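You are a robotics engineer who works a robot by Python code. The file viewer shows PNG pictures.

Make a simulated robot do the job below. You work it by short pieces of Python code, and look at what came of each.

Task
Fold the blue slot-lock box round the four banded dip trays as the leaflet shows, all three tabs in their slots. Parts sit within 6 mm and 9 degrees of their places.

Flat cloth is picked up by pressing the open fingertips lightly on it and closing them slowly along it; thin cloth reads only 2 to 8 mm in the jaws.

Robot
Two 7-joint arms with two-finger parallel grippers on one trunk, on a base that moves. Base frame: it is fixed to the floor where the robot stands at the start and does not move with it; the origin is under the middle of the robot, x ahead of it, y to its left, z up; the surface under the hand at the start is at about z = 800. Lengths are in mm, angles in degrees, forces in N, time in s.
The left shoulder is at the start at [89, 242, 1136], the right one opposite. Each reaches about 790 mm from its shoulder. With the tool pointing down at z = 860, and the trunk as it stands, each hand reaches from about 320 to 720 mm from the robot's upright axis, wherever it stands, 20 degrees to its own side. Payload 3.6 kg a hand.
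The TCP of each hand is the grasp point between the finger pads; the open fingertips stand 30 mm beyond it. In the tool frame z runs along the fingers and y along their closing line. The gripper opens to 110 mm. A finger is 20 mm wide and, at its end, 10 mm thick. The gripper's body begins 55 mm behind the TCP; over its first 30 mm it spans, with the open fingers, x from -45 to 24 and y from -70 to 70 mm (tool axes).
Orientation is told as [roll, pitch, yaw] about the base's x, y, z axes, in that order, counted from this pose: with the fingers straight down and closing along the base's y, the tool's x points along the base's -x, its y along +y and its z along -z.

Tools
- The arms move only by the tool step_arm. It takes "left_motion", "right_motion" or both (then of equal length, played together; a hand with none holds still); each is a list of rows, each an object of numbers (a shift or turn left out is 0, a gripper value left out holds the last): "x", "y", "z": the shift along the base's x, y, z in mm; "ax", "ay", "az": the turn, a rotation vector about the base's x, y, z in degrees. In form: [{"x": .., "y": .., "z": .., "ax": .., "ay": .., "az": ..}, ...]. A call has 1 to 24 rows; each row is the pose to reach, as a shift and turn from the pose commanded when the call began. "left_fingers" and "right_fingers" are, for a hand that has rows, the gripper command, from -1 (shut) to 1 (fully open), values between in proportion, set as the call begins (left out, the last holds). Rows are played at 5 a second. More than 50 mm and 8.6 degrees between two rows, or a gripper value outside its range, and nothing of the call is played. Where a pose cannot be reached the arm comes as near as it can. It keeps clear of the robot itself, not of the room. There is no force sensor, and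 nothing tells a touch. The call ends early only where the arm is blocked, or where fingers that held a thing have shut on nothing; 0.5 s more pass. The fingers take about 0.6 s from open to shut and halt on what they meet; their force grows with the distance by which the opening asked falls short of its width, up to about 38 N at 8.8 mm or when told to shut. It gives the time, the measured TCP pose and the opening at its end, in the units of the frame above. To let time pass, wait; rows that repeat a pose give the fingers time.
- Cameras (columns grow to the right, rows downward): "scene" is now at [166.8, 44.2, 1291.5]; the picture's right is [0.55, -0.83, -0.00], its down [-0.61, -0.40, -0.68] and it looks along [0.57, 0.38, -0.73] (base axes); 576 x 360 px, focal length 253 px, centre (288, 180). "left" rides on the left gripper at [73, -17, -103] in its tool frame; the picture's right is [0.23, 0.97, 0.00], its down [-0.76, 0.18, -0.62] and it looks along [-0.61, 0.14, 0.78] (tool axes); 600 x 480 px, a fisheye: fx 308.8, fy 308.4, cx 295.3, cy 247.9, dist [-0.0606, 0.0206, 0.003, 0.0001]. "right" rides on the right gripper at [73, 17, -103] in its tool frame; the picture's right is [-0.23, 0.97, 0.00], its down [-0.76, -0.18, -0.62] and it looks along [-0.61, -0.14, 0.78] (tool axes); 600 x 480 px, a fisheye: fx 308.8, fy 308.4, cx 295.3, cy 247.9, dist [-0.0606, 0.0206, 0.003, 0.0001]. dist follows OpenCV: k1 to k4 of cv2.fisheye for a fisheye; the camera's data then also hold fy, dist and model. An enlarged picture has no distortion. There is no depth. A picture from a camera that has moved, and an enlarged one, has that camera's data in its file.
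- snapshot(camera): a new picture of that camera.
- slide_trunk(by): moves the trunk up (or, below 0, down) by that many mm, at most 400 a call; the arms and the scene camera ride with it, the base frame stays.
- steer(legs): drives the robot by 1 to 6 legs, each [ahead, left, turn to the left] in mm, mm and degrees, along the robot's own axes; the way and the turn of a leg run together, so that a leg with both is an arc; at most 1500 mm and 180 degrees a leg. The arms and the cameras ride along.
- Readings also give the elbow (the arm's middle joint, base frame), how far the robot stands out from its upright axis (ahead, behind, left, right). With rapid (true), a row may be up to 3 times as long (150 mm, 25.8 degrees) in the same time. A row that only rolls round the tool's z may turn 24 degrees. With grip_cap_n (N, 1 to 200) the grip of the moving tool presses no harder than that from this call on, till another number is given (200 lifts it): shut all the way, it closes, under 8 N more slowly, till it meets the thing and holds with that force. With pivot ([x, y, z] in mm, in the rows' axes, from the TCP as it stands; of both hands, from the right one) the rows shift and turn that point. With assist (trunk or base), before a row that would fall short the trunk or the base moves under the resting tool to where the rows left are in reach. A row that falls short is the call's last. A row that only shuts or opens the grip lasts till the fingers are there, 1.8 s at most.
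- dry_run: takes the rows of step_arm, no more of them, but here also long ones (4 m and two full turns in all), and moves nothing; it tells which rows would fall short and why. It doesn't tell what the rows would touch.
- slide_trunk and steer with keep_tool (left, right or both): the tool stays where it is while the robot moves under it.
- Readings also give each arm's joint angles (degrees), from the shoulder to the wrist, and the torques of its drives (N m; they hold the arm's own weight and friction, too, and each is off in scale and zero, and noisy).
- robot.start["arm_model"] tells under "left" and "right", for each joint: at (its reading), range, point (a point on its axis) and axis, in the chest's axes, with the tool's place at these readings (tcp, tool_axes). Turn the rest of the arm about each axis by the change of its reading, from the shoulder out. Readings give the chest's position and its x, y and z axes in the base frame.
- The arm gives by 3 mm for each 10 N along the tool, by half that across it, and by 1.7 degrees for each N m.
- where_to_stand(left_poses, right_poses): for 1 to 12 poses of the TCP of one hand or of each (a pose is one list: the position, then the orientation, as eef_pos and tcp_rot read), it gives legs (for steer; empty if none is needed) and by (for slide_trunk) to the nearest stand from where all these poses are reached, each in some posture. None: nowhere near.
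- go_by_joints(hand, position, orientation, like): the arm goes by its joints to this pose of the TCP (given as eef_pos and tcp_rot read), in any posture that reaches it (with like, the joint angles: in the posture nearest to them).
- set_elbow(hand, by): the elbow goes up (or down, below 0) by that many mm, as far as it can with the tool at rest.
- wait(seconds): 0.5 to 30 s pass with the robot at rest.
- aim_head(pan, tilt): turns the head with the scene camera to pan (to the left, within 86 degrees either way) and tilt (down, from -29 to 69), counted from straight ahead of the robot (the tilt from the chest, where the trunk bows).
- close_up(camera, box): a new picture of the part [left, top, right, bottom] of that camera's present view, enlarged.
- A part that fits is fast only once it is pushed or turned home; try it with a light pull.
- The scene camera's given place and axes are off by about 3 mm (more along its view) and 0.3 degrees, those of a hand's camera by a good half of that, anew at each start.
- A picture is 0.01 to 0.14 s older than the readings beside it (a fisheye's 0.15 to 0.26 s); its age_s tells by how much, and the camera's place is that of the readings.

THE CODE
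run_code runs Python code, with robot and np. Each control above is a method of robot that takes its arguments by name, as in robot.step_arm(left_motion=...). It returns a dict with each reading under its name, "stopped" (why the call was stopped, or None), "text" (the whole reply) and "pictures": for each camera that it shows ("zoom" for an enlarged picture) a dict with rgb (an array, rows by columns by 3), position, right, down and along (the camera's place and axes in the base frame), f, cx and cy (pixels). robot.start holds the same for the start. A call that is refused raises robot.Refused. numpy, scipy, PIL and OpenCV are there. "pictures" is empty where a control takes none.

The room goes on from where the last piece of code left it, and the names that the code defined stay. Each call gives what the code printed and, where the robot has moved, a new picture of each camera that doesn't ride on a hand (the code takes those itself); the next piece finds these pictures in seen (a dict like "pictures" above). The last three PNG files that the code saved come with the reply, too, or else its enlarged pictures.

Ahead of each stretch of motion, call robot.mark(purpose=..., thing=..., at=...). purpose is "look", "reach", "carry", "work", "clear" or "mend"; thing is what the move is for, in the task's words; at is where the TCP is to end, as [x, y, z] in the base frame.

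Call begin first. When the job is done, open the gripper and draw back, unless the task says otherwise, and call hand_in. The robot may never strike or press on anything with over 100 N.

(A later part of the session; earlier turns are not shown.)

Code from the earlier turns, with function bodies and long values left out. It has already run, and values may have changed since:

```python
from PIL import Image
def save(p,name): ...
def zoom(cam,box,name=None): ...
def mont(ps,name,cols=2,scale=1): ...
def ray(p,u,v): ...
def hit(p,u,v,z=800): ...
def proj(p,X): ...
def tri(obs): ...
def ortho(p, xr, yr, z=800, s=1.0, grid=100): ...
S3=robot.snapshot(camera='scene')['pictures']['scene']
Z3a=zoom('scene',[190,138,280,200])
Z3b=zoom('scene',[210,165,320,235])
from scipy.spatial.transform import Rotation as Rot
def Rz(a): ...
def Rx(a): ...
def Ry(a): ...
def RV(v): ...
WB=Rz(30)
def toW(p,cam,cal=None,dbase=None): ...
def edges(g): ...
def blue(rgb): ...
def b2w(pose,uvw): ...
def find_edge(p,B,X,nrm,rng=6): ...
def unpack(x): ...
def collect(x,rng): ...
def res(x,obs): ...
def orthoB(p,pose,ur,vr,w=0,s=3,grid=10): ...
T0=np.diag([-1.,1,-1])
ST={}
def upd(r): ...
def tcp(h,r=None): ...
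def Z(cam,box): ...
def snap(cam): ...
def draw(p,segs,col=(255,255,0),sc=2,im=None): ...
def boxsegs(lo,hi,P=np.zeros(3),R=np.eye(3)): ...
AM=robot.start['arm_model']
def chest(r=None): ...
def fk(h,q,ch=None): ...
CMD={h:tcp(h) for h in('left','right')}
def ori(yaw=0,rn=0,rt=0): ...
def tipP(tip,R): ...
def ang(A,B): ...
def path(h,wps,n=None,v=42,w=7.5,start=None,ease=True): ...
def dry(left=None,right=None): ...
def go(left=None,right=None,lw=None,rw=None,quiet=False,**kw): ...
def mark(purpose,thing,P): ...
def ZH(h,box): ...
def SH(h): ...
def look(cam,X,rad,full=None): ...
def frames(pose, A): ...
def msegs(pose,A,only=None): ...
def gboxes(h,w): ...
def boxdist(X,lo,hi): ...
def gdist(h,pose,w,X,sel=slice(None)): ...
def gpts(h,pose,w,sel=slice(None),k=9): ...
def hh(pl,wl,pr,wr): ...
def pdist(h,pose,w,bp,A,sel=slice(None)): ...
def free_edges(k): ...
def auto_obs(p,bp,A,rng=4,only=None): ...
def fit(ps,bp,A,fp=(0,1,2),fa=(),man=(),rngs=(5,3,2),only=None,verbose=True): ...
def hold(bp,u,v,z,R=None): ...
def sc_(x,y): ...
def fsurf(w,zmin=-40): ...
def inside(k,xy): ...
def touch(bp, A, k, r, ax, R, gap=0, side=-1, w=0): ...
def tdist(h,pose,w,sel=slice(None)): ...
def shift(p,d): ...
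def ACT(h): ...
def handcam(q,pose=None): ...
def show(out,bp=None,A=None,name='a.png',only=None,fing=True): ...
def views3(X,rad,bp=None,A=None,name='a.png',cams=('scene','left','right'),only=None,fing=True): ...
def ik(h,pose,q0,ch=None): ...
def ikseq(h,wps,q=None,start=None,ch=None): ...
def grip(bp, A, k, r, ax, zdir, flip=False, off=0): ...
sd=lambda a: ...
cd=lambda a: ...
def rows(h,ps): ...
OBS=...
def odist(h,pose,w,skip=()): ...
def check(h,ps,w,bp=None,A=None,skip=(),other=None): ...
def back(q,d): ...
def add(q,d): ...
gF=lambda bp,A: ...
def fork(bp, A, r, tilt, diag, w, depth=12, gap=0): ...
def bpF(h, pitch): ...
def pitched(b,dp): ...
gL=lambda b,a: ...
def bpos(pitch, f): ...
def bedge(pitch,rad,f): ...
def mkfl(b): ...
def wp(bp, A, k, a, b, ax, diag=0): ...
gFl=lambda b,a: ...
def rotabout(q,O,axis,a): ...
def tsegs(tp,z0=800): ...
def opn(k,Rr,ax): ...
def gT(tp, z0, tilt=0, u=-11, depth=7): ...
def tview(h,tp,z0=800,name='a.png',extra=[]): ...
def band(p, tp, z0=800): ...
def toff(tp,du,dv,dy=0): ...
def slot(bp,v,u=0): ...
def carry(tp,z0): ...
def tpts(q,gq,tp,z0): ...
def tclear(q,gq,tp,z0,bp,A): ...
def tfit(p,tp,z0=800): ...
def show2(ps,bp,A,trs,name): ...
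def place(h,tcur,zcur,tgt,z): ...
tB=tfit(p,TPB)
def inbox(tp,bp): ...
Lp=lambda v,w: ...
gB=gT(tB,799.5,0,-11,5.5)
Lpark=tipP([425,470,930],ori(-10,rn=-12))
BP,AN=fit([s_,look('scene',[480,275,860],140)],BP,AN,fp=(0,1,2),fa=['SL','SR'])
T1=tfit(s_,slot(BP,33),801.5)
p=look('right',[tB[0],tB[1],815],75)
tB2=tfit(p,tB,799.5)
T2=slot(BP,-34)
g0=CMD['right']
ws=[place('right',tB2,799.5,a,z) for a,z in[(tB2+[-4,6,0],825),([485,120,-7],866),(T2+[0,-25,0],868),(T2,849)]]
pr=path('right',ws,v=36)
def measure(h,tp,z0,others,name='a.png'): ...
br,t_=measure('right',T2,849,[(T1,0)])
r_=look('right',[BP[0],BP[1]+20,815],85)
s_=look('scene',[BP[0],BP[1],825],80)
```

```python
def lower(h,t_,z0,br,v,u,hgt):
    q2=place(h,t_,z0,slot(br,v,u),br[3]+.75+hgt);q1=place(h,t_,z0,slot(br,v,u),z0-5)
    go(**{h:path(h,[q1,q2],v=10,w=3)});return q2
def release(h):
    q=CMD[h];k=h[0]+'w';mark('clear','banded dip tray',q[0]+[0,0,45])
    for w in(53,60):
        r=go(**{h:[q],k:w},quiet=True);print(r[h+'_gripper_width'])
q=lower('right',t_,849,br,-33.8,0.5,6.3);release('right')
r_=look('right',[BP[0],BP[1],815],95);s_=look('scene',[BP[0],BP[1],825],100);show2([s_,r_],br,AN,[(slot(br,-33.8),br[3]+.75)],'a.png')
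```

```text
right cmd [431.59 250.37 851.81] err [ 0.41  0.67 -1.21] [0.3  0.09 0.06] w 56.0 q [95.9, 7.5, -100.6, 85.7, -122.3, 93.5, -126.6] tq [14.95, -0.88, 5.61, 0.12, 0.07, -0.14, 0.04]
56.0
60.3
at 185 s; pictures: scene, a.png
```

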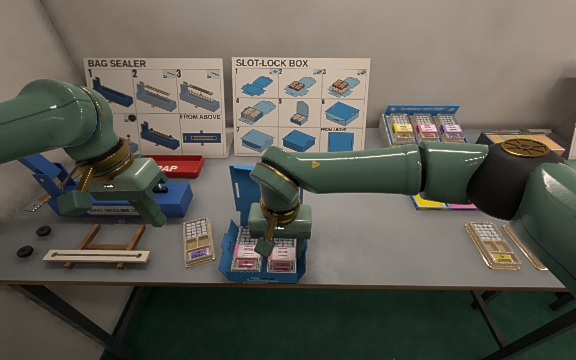

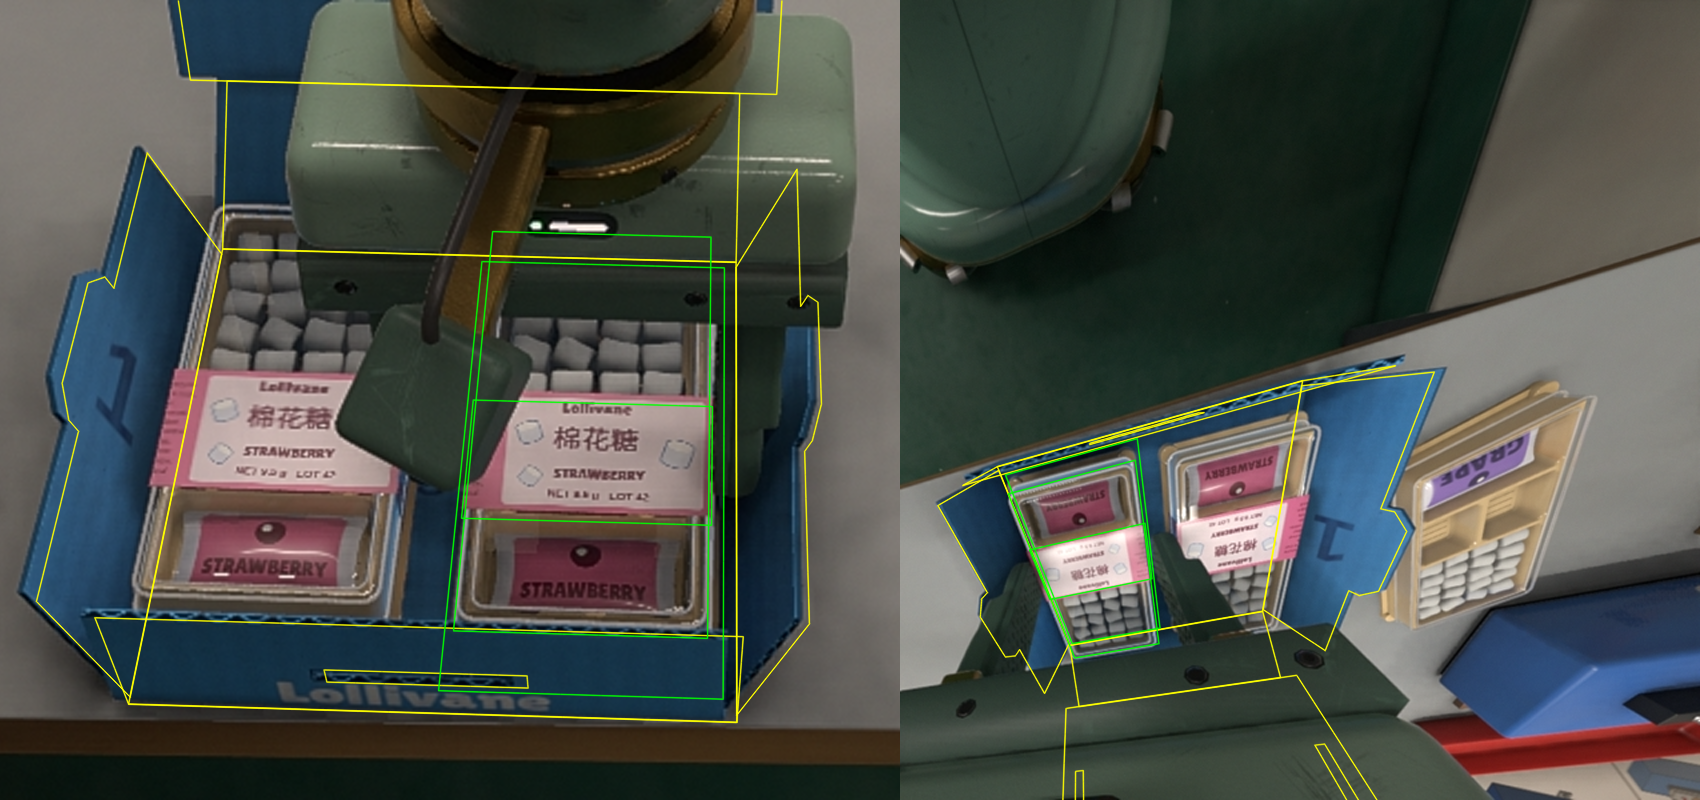

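```python
q=CMD['right'];Rpark=tipP([430,90,900],ori(-5))
go(right=path('right',[add(q,[0,0,25]),add(q,[0,-15,58]),Rpark],v=34))
s_=look('scene',[450,285,828],92);sw=look('scene',[480,280,860],140)
BP,AN=fit([s_,sw],BP+[0,2,0,0],AN,fp=(0,1,2),fa=['SL','SR'],rngs=(6,4,2))
show2([s_],BP,AN,[],'a.png');Image.fromarray(orthoB(s_,BP,(-75,75),(-90,90),w=21.75,s=5)).save('b.png')
```

```text
right cmd [430.  90. 930.] err [-1.93  0.84  1.4 ] [ 0.39 -0.13  0.1 ] w 60.3 q [105.9, 36.3, -98.5, 107.6, -118.9, 100.1, -134.4] tq [14.18, -1.31, 5.69, -0.7, 0.15, 0.03, -0.05]
fit [444.34 286.87  -1.49 800.75] {'F': 86, 'K': 47.2, 'Lid': 37.2, 'SR': 70.6, 'SL': 71.6, 'Fl': 77, 'T': 88} n {'SL': 32, 'F': 23, 'K': 12, 'Lid': 31, 'SR': 32} rms 0.26
at 187 s; pictures: scene, a.png, b.png
```

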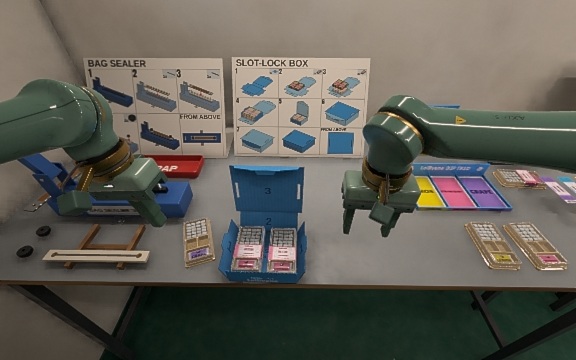

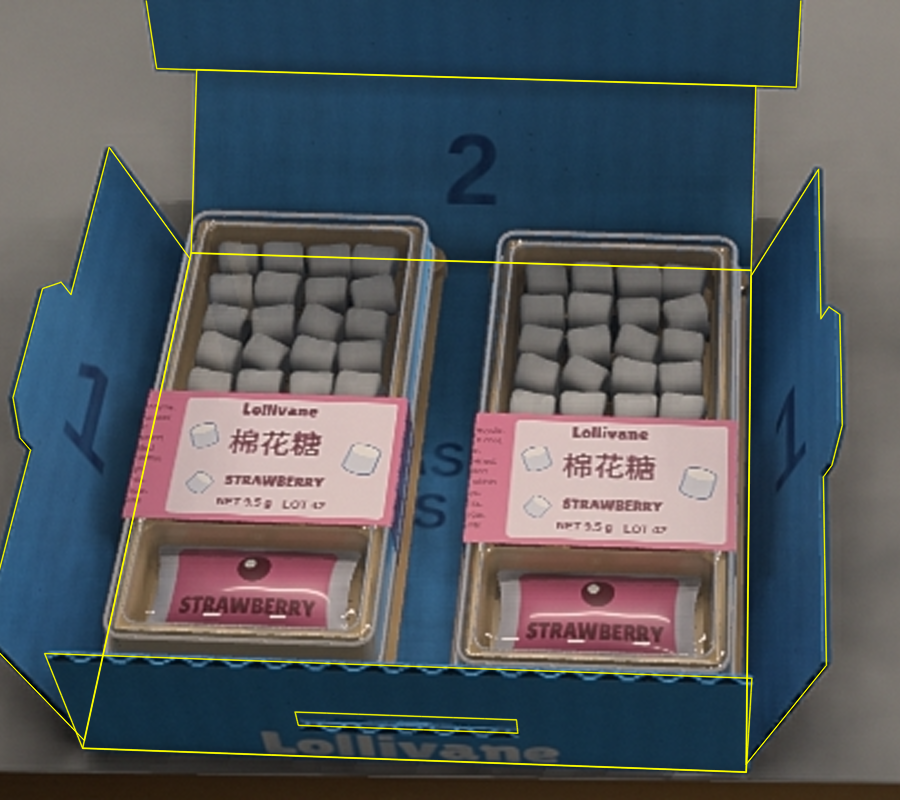

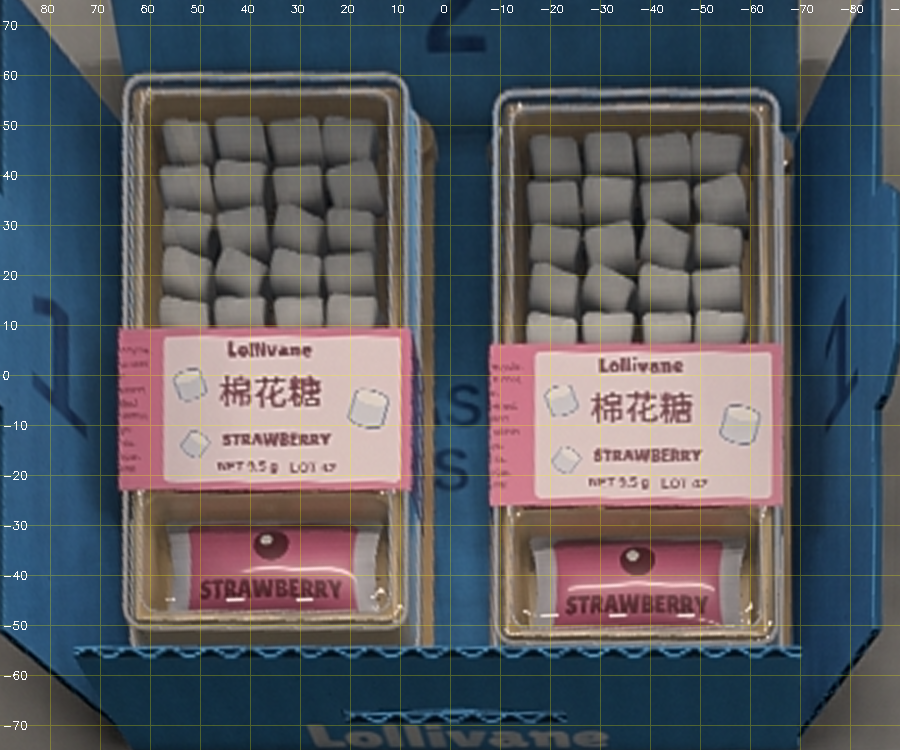

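```python
import inspect
s=snap('scene');Image.fromarray(s['rgb']).resize((1152,720),Image.LANCZOS).save('a.png')
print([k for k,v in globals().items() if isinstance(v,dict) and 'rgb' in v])
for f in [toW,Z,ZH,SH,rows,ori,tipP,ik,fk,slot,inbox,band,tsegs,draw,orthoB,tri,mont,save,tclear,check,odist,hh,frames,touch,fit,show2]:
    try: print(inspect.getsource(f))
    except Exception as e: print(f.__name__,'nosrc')
print(OBS)
```

```text
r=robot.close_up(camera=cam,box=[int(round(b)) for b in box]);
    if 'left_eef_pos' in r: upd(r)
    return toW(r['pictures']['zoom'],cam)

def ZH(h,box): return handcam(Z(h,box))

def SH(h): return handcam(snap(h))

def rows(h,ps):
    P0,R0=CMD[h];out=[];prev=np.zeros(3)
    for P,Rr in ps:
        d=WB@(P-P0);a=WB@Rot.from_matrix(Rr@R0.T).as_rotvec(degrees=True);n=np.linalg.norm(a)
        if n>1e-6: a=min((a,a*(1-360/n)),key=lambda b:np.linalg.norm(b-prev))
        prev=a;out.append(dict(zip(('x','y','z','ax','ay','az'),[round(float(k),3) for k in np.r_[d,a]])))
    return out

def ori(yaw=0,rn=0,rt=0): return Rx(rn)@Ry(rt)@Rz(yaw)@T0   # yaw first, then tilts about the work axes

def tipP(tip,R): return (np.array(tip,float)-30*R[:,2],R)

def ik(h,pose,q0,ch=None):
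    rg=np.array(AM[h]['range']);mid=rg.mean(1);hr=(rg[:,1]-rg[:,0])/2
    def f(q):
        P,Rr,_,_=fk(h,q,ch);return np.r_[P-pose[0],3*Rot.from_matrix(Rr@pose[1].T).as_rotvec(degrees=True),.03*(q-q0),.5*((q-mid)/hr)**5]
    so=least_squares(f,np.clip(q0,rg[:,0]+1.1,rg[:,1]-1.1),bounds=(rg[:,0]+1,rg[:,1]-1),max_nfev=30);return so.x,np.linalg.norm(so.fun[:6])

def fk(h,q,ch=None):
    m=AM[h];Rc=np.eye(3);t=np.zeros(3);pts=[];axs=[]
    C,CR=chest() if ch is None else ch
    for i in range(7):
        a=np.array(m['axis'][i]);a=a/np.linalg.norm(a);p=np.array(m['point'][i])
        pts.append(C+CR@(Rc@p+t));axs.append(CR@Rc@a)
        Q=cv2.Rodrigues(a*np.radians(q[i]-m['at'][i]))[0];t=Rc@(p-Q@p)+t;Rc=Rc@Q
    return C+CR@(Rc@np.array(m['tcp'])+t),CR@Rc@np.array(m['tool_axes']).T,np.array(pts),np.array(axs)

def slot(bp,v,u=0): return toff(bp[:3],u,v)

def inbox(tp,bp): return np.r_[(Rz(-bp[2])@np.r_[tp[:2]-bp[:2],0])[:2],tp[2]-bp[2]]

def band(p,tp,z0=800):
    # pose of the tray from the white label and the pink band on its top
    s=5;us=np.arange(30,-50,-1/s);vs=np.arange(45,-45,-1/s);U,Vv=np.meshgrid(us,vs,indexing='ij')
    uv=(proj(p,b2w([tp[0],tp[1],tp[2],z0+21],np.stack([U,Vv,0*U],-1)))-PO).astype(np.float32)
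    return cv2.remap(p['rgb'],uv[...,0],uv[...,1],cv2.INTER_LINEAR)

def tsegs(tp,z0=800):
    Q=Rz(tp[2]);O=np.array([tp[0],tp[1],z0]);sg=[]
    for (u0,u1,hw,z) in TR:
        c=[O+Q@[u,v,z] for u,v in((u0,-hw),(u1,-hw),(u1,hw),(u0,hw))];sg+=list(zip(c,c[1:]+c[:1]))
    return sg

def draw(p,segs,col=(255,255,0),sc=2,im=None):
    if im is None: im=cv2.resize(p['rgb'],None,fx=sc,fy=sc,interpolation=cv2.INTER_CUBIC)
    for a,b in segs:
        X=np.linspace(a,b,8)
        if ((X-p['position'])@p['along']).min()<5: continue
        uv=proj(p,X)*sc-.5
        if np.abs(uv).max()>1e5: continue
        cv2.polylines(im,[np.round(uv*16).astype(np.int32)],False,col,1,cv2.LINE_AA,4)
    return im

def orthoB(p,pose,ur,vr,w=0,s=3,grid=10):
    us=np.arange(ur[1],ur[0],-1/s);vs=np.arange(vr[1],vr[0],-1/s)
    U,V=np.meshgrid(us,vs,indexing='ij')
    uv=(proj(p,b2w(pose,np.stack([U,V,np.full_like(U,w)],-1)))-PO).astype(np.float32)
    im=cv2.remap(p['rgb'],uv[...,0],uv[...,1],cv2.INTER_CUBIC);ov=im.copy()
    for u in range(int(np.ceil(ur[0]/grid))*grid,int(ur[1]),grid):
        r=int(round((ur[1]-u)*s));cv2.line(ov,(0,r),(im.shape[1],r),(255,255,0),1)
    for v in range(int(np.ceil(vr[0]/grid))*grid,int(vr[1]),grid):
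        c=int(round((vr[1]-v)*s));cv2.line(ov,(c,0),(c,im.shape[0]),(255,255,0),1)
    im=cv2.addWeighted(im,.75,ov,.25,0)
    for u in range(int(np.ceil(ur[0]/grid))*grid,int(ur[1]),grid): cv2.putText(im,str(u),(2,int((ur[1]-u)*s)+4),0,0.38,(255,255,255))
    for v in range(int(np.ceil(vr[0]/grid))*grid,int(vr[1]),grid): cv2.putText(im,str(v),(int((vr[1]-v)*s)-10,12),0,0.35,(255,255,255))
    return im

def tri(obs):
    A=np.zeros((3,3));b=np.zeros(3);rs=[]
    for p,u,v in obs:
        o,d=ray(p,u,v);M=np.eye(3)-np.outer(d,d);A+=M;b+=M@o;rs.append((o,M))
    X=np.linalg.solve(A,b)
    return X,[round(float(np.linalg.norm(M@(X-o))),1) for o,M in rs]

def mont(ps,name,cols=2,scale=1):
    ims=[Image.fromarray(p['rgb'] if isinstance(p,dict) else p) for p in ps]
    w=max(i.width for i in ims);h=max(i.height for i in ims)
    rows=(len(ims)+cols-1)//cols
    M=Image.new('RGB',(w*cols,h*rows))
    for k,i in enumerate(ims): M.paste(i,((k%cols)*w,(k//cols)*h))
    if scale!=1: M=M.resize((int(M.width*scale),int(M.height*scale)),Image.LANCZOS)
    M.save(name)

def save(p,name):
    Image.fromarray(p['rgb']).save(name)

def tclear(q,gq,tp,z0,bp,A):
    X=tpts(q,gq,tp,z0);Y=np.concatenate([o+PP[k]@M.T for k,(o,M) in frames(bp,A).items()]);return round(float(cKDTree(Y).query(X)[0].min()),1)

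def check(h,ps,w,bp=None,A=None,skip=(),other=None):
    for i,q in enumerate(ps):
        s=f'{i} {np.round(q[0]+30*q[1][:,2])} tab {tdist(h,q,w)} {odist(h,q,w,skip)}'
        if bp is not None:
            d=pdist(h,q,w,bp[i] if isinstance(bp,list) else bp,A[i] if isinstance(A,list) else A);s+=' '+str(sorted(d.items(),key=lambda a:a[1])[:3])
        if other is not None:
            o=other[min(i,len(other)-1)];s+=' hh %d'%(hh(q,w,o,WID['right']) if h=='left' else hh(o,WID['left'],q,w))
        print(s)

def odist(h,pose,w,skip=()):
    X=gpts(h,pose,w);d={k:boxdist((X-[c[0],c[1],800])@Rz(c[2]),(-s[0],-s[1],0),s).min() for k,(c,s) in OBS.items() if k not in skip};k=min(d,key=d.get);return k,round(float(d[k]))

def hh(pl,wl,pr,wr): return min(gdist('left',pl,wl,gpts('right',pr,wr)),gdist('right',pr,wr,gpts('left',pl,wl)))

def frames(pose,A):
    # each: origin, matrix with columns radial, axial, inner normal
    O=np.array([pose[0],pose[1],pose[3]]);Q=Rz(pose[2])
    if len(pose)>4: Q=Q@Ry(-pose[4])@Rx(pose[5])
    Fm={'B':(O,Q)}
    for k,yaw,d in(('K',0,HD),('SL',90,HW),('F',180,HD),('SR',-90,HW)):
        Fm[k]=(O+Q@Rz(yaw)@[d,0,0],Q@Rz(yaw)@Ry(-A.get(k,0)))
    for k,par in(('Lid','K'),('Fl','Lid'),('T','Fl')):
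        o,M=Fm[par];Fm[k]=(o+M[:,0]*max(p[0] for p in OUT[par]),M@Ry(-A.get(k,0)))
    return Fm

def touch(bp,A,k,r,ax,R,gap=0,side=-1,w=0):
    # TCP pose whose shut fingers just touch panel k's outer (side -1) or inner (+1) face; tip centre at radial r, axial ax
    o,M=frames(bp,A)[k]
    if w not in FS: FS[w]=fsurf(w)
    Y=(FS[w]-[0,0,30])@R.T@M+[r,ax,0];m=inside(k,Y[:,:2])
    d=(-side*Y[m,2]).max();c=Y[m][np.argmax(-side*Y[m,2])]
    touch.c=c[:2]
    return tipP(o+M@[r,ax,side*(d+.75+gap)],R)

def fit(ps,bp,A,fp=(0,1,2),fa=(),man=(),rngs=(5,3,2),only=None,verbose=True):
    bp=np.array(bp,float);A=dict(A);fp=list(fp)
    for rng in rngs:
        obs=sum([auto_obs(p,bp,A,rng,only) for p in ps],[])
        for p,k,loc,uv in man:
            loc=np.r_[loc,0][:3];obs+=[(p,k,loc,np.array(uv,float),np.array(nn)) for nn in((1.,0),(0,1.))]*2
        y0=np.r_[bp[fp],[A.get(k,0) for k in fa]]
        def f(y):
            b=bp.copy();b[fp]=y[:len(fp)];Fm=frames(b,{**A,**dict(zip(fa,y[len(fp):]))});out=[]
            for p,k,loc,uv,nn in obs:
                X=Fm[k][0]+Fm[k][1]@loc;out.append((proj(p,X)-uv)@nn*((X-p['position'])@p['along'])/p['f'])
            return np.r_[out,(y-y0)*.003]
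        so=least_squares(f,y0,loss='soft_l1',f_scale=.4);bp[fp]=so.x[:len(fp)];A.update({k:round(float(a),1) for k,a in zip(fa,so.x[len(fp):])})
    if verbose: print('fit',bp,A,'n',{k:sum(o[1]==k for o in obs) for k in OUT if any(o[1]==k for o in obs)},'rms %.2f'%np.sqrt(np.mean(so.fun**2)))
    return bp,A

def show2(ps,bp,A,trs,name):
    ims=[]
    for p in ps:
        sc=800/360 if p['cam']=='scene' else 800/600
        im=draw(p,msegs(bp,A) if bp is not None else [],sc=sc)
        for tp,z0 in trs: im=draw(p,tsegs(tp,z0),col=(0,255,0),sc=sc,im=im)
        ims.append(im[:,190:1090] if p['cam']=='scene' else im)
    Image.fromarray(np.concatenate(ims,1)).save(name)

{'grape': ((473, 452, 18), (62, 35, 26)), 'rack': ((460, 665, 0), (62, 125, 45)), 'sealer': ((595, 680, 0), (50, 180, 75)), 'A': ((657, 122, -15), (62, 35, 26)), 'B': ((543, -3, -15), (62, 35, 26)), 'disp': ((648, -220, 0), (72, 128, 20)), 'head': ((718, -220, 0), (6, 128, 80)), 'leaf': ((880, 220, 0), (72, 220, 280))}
at 187 s; pictures: a.png
```

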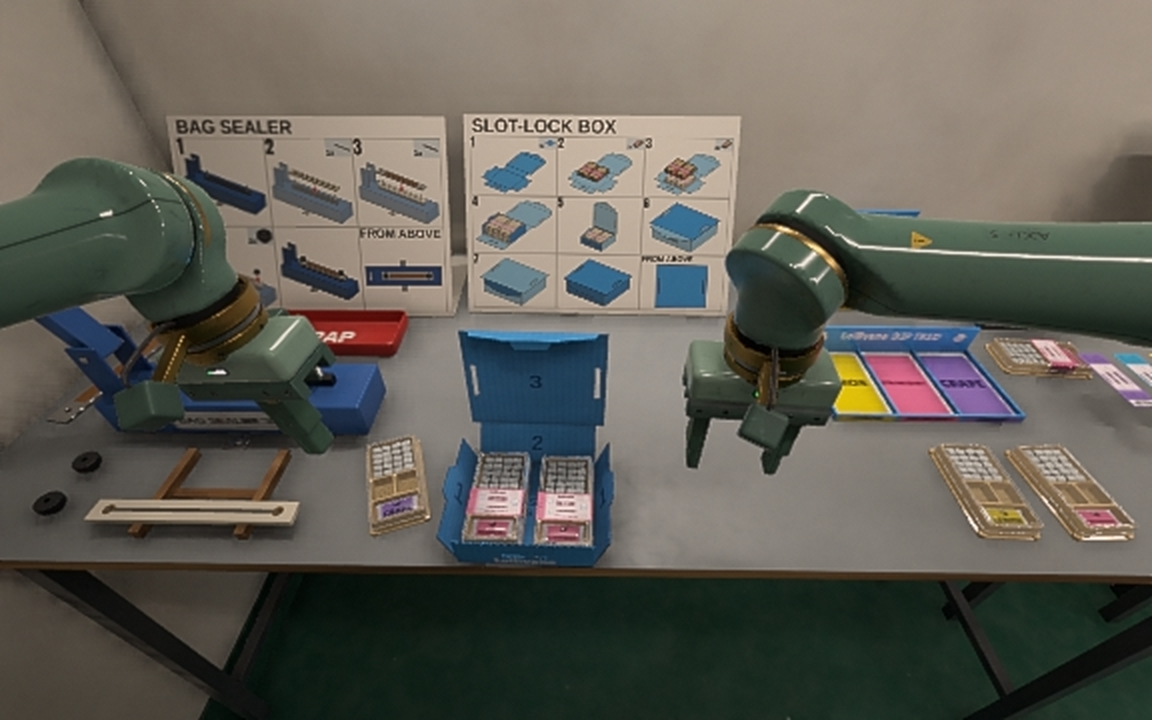

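```python
Image.fromarray(S3['rgb']).resize((1440,900),Image.LANCZOS).save('a.png')
mont([Z3a,Z3b],'b.png',scale=1.5)
rr=SH('right');zz=Z('scene',[470,130,576,220])
mont([rr,zz],'c.png',scale=1.5)
```

```text
at 187 s; pictures: a.png, b.png, c.png
```

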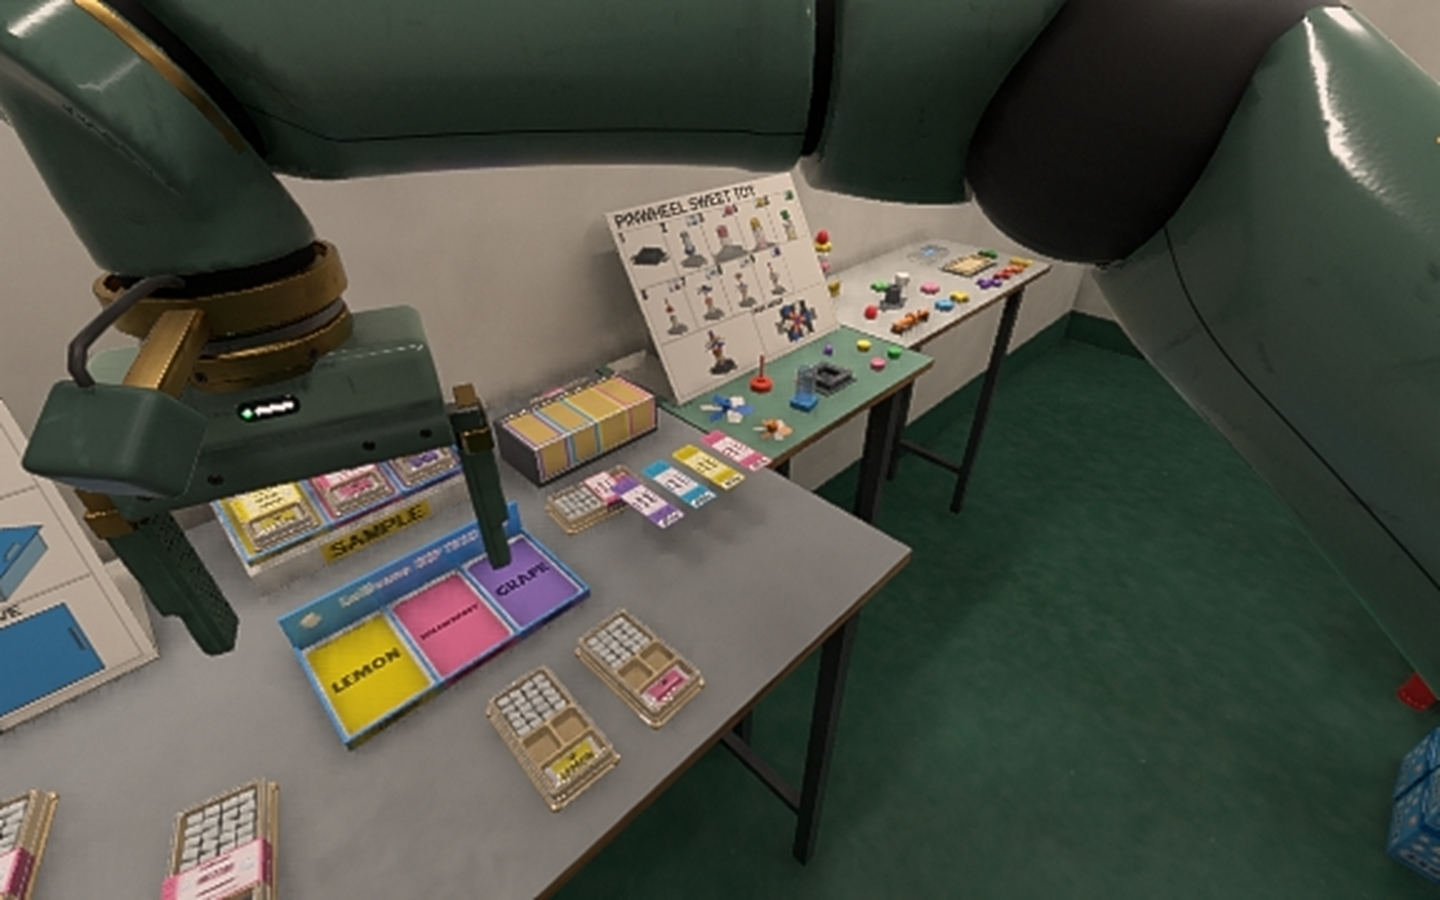

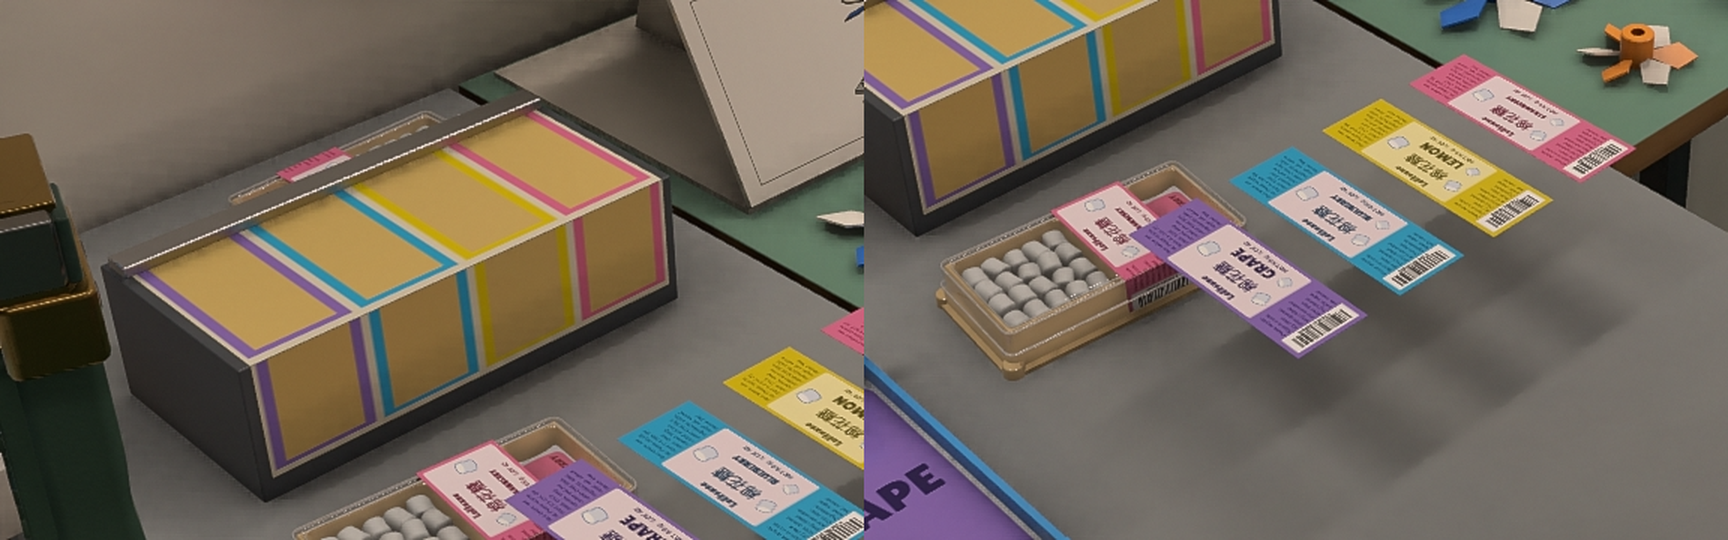

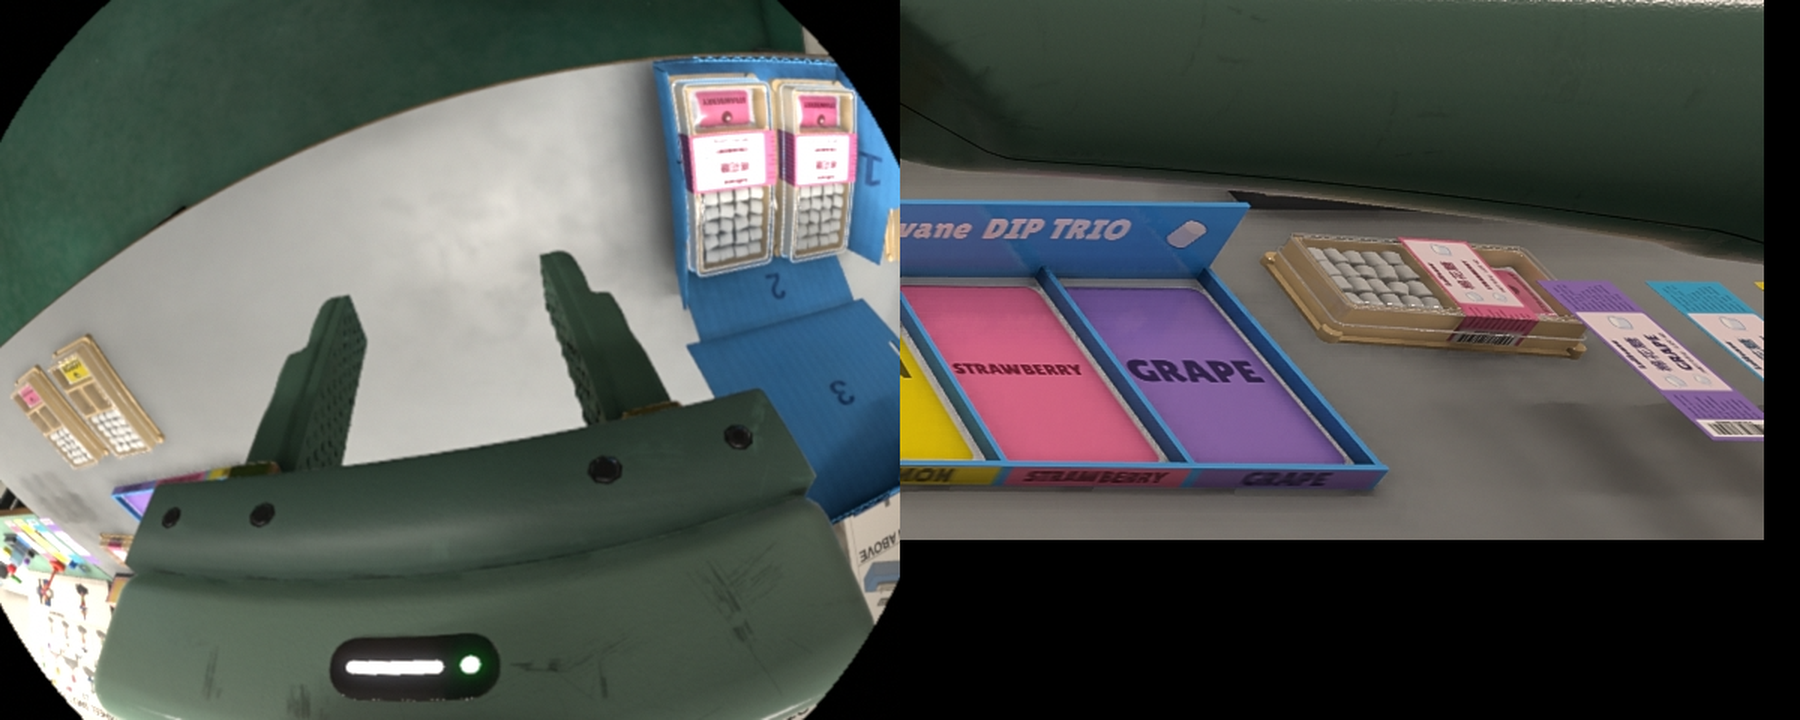

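```python
s3=toW(S3,'scene');za=toW(Z3a,'scene');zb=toW(Z3b,'scene')
print('table corner',hit(s3,910/2.5,550/2.5,800),hit(s3,775/2.5,470/2.5,800),hit(za,455/1.5,88/1.5,800))
print('green table',hit(s3,932/2.5,363/2.5,800))
B=lambda x,y:((x-864)/1.5,y/1.5);Cc=lambda x,y:((x-900)/1.5,y/1.5)
print('grape band far-left',tri([(zb,*B(1128,232)),(zz,*Cc(1540,280))]))
print('grape band far-right',tri([(zb,*B(1197,197)),(zz,*Cc(1612,281))]))
print('grape band near-left',tri([(zb,*B(1298,358)),(zz,*Cc(1712,440))]))
print('blue far-left',tri([(zb,*B(1230,180)),(zz,*Cc(1648,281))]))
print('trayC band',[hit(zb,*B(*q),821) for q in[(1052,211),(1117,181),(1127,283)]],[hit(zz,*Cc(*q),821) for q in[(1398,238),(1470,243),(1460,317),(1535,322)]])
print('disp',[hit(za,x/1.5,y/1.5,800) for x,y in[(133,393),(266,500),(677,297)]],[hit(za,x/1.5,y/1.5,860) for x,y in[(101,268),(248,370),(672,177),(535,100)]])
print('trayD',[hit(za,x/1.5,y/1.5,821) for x,y in[(230,195),(278,173),(335,148),(430,111)]])
Image.fromarray(ortho(s3,(-600,1100),(-1500,300),z=0,s=.6)).save('a.png')
Image.fromarray(ortho(s3,(300,1100),(-1100,0),z=800,s=1.1)).save('b.png')
print(robot.start['text'][:2500])
```

```text
table corner [ 375.61 -641.67  800.  ] [ 587.04 -648.94  800.  ] [ 997.51 -647.17  800.  ]
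green table [  599.73 -1087.23   800.  ]
grape band far-left (array([ 643.44, -419.93,  864.82]), [0.1, 0.1])
grape band far-right (array([ 643.58, -451.96,  864.11]), [0.2, 0.2])
grape band near-left (array([ 549.7 , -420.91,  862.16]), [0.3, 0.3])
blue far-left (array([ 643.66, -467.87,  863.95]), [0.4, 0.4])
trayC band [array([ 725.04, -437.12,  821.  ]), array([ 723.01, -468.41,  821.  ]), array([ 665.99, -430.97,  821.  ])] [array([ 726.34, -438.58,  821.  ]), array([ 722.85, -471.88,  821.  ]), array([ 667.6 , -428.91,  821.  ]), array([ 664.54, -461.72,  821.  ])]
disp [array([ 873.26, -401.67,  800.  ]), array([ 775.96, -401.82,  800.  ]), array([ 774.33, -601.03,  800.  ])] [array([ 871.85, -400.21,  860.  ]), array([ 772.49, -403.25,  860.  ]), array([ 771.58, -600.19,  860.  ]), array([ 864.56, -601.56,  860.  ])]
trayD [array([ 949.31, -495.5 ,  821.  ]), array([ 951.35, -520.95,  821.  ]), array([ 952.97, -551.71,  821.  ]), array([ 951.98, -602.98,  821.  ])]
time_s: 0.0
left_eef_pos: [465.4, 359.1, 1062.1]
left_tcp_rot: [0.0, 0.0, 10.8]
left_gripper_width: 109.9
left_joint angles: [108.8, 66.1, -77.9, 105.3, 150.3, -137.2, 103.5]
left_joint torques: [12.27, -1.66, 6.31, -1.18, -0.1, -0.04, -0.06]
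left_elbow: [242.3, 514.8, 1164.2]
right_eef_pos: [434.7, 90.4, 1103.1]
right_tcp_rot: [0.0, 0.1, 10.7]
right_gripper_width: 109.9
right_joint angles: [130.7, -4.4, -96.3, 77.6, -93.6, 107.5, -145.2]
right_joint torques: [12.95, 4.52, 4.7, -2.26, 0.11, -0.07, -0.04]
right_elbow: [357.9, -190.1, 1286.9]
trunk travel left (down, up): [-253.0, 510.0]
robot x, y, heading: [0.1, 1.8, 0.1]
stands out: [517.0, 302.0, 585.0, 299.0]
chest position: [69.4, 0.4, 1140.3]
chest axes: [[0.981, 0.0, -0.1938], [0.0, 1.0, -0.0002], [0.1938, 0.0002, 0.981]]
head pan, tilt: [33.5, 47.1]
at 187 s; pictures: a.png, b.png
```

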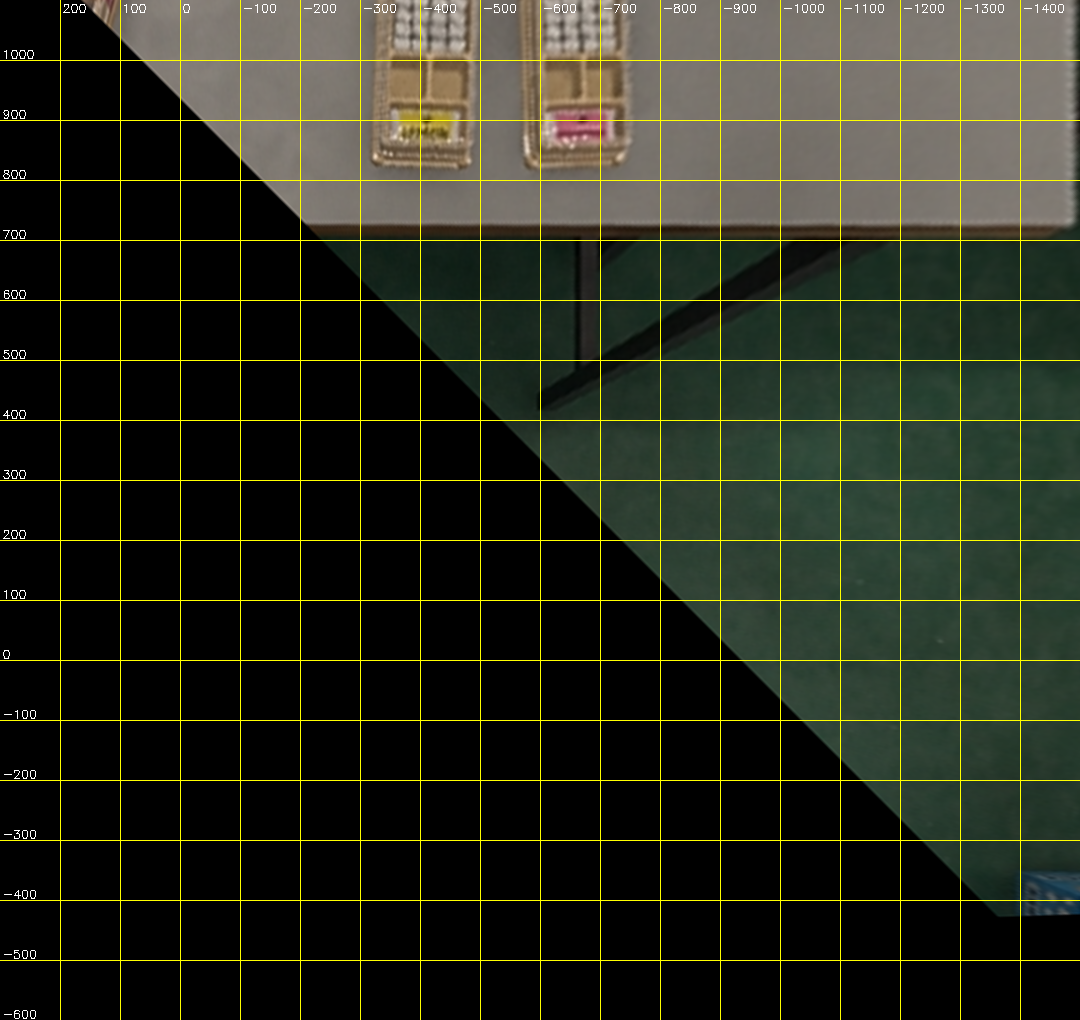

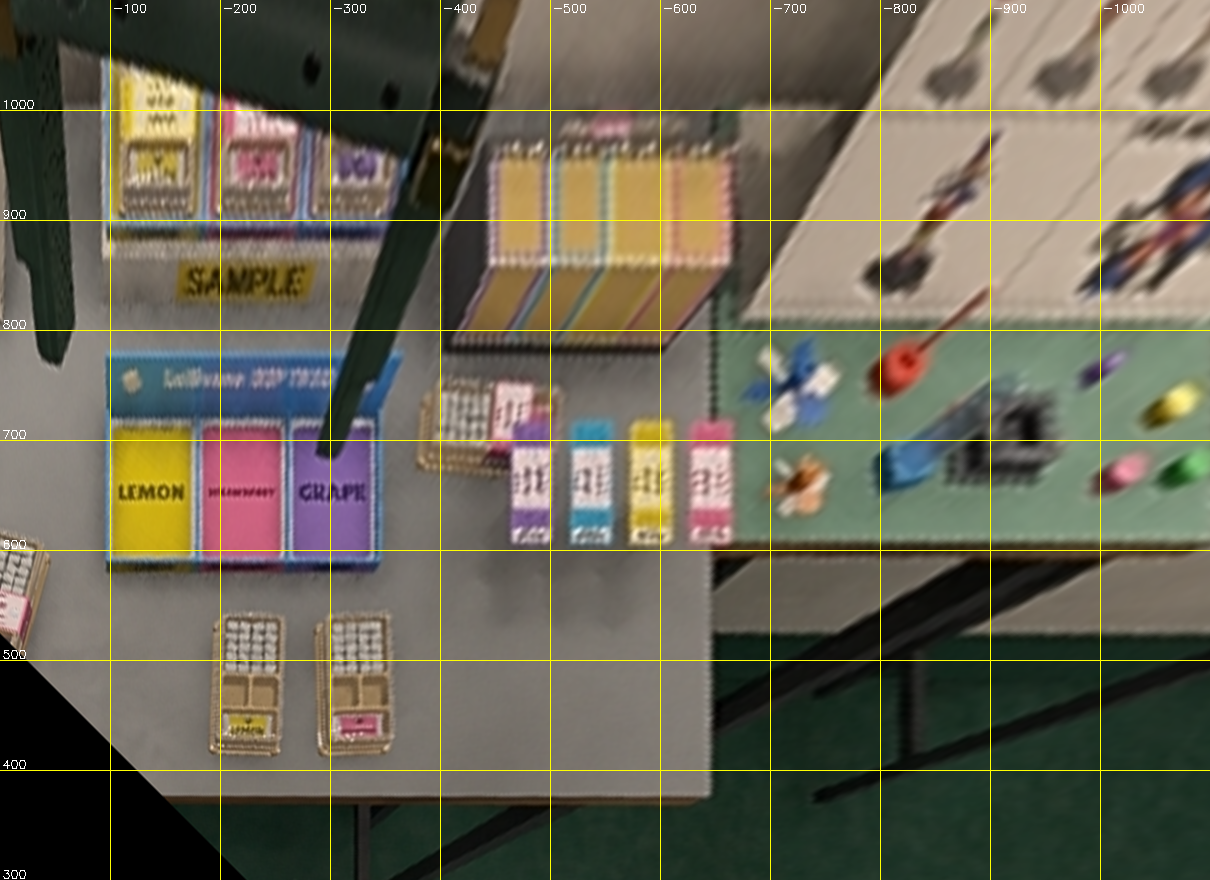

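```python
print(AM['left']['range'],AM['right']['range'])
def toB(q):
    P,Rr=q;return [round(float(k),2) for k in np.r_[WB@P,Rot.from_matrix(WB@Rr@T0.T).as_euler('xyz',degrees=True)]]
def baseW():
    x,y,hd=ST['robot x, y, heading'];p=WB.T@[x,y,0];return np.array([p[0],p[1],hd-30])
def after(legs,b=None):
    b=baseW() if b is None else np.array(b,float)
    for a,l,t in legs:
        N=200
        for i in range(N):
            b[:2]+=(Rz(b[2]+t/N/2)@[a/N,l/N,0])[:2];b[2]+=t/N
    return b
TC=np.array([696.5,-439,83]);TD=np.array([923,-548,-88])
gC=gT(TC,800);gD=gT(TD,800)
for nm,kw in dict(Cr=dict(right_poses=[toB(gC),toB(add(gC,[0,0,90]))]),Cl=dict(left_poses=[toB(gC),toB(add(gC,[0,0,90]))]),Dr=dict(right_poses=[toB(gD),toB(add(gD,[0,0,90]))]),Dl=dict(left_poses=[toB(gD),toB(add(gD,[0,0,90]))]),
   both=dict(right_poses=[toB(gC),toB(add(gC,[0,0,90]))],left_poses=[toB(gD),toB(add(gD,[0,0,90]))]),both2=dict(left_poses=[toB(gC),toB(add(gC,[0,0,90]))],right_poses=[toB(gD),toB(add(gD,[0,0,90]))])).items():
    r=robot.where_to_stand(**kw);print(nm,r['text'][:500]);
    if r.get('legs'): print('  ->',after(r['legs']))
```

```text
[[-66.0, 170.0], [-23.0, 147.0], [-147.0, 147.0], [2.0, 144.0], [-164.0, 164.0], [-164.0, 164.0], [-172.0, 172.0]] [[-66.0, 170.0], [-23.0, 147.0], [-147.0, 147.0], [2.0, 144.0], [-164.0, 164.0], [-164.0, 164.0], [-172.0, 172.0]]
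Cr legs: [[300.0, -150.0, 0.0]]
by: 0.0
  -> [254.07  77.1    0.6 ]
Cl legs: [[225.0, -600.0, 0.0], [0.0, 0.0, -15.0]]
by: 0.0
  -> [ 183.78 -373.66  -14.4 ]
Dr legs: [[300.0, -525.0, 0.0], [0.0, 0.0, 30.0]]
by: 0.0
  -> [ 257.99 -297.88   30.6 ]
Dl legs: [[300.0, -600.0, 0.0], [0.0, 0.0, -60.0]]
by: 0.0
  -> [ 258.78 -372.88  -59.4 ]
both legs: None
by: None
both2 legs: [[450.0, -1125.0, 0.0], [0.0, 0.0, 60.0]]
by: 0.0
  -> [ 414.27 -896.28   60.6 ]
at 187 s; pictures: scene
```

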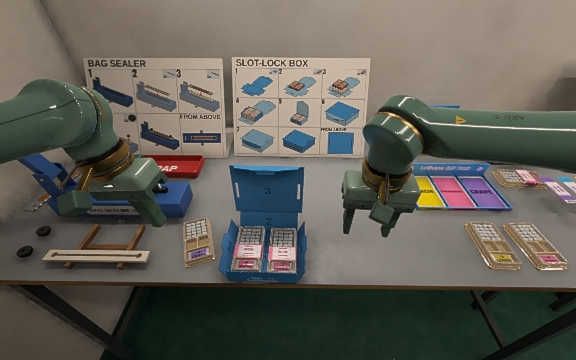

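```python
mark('look','floor on the way to the banded dip trays',CMD['right'][0])
r=upd(robot.aim_head(pan=-25,tilt=69));sF=snap('scene')
Image.fromarray(sF['rgb']).resize((1152,720),Image.LANCZOS).save('a.png')
Image.fromarray(ortho(sF,(-700,900),(-1200,900),z=0,s=.5)).save('b.png')
print(tcp('left')[0]-CMD['left'][0],tcp('right')[0]-CMD['right'][0])
```

```text
[-1.13 -0.08 -0.64] [-2.34  0.73  0.9 ]
at 188 s; pictures: scene, a.png, b.png
```

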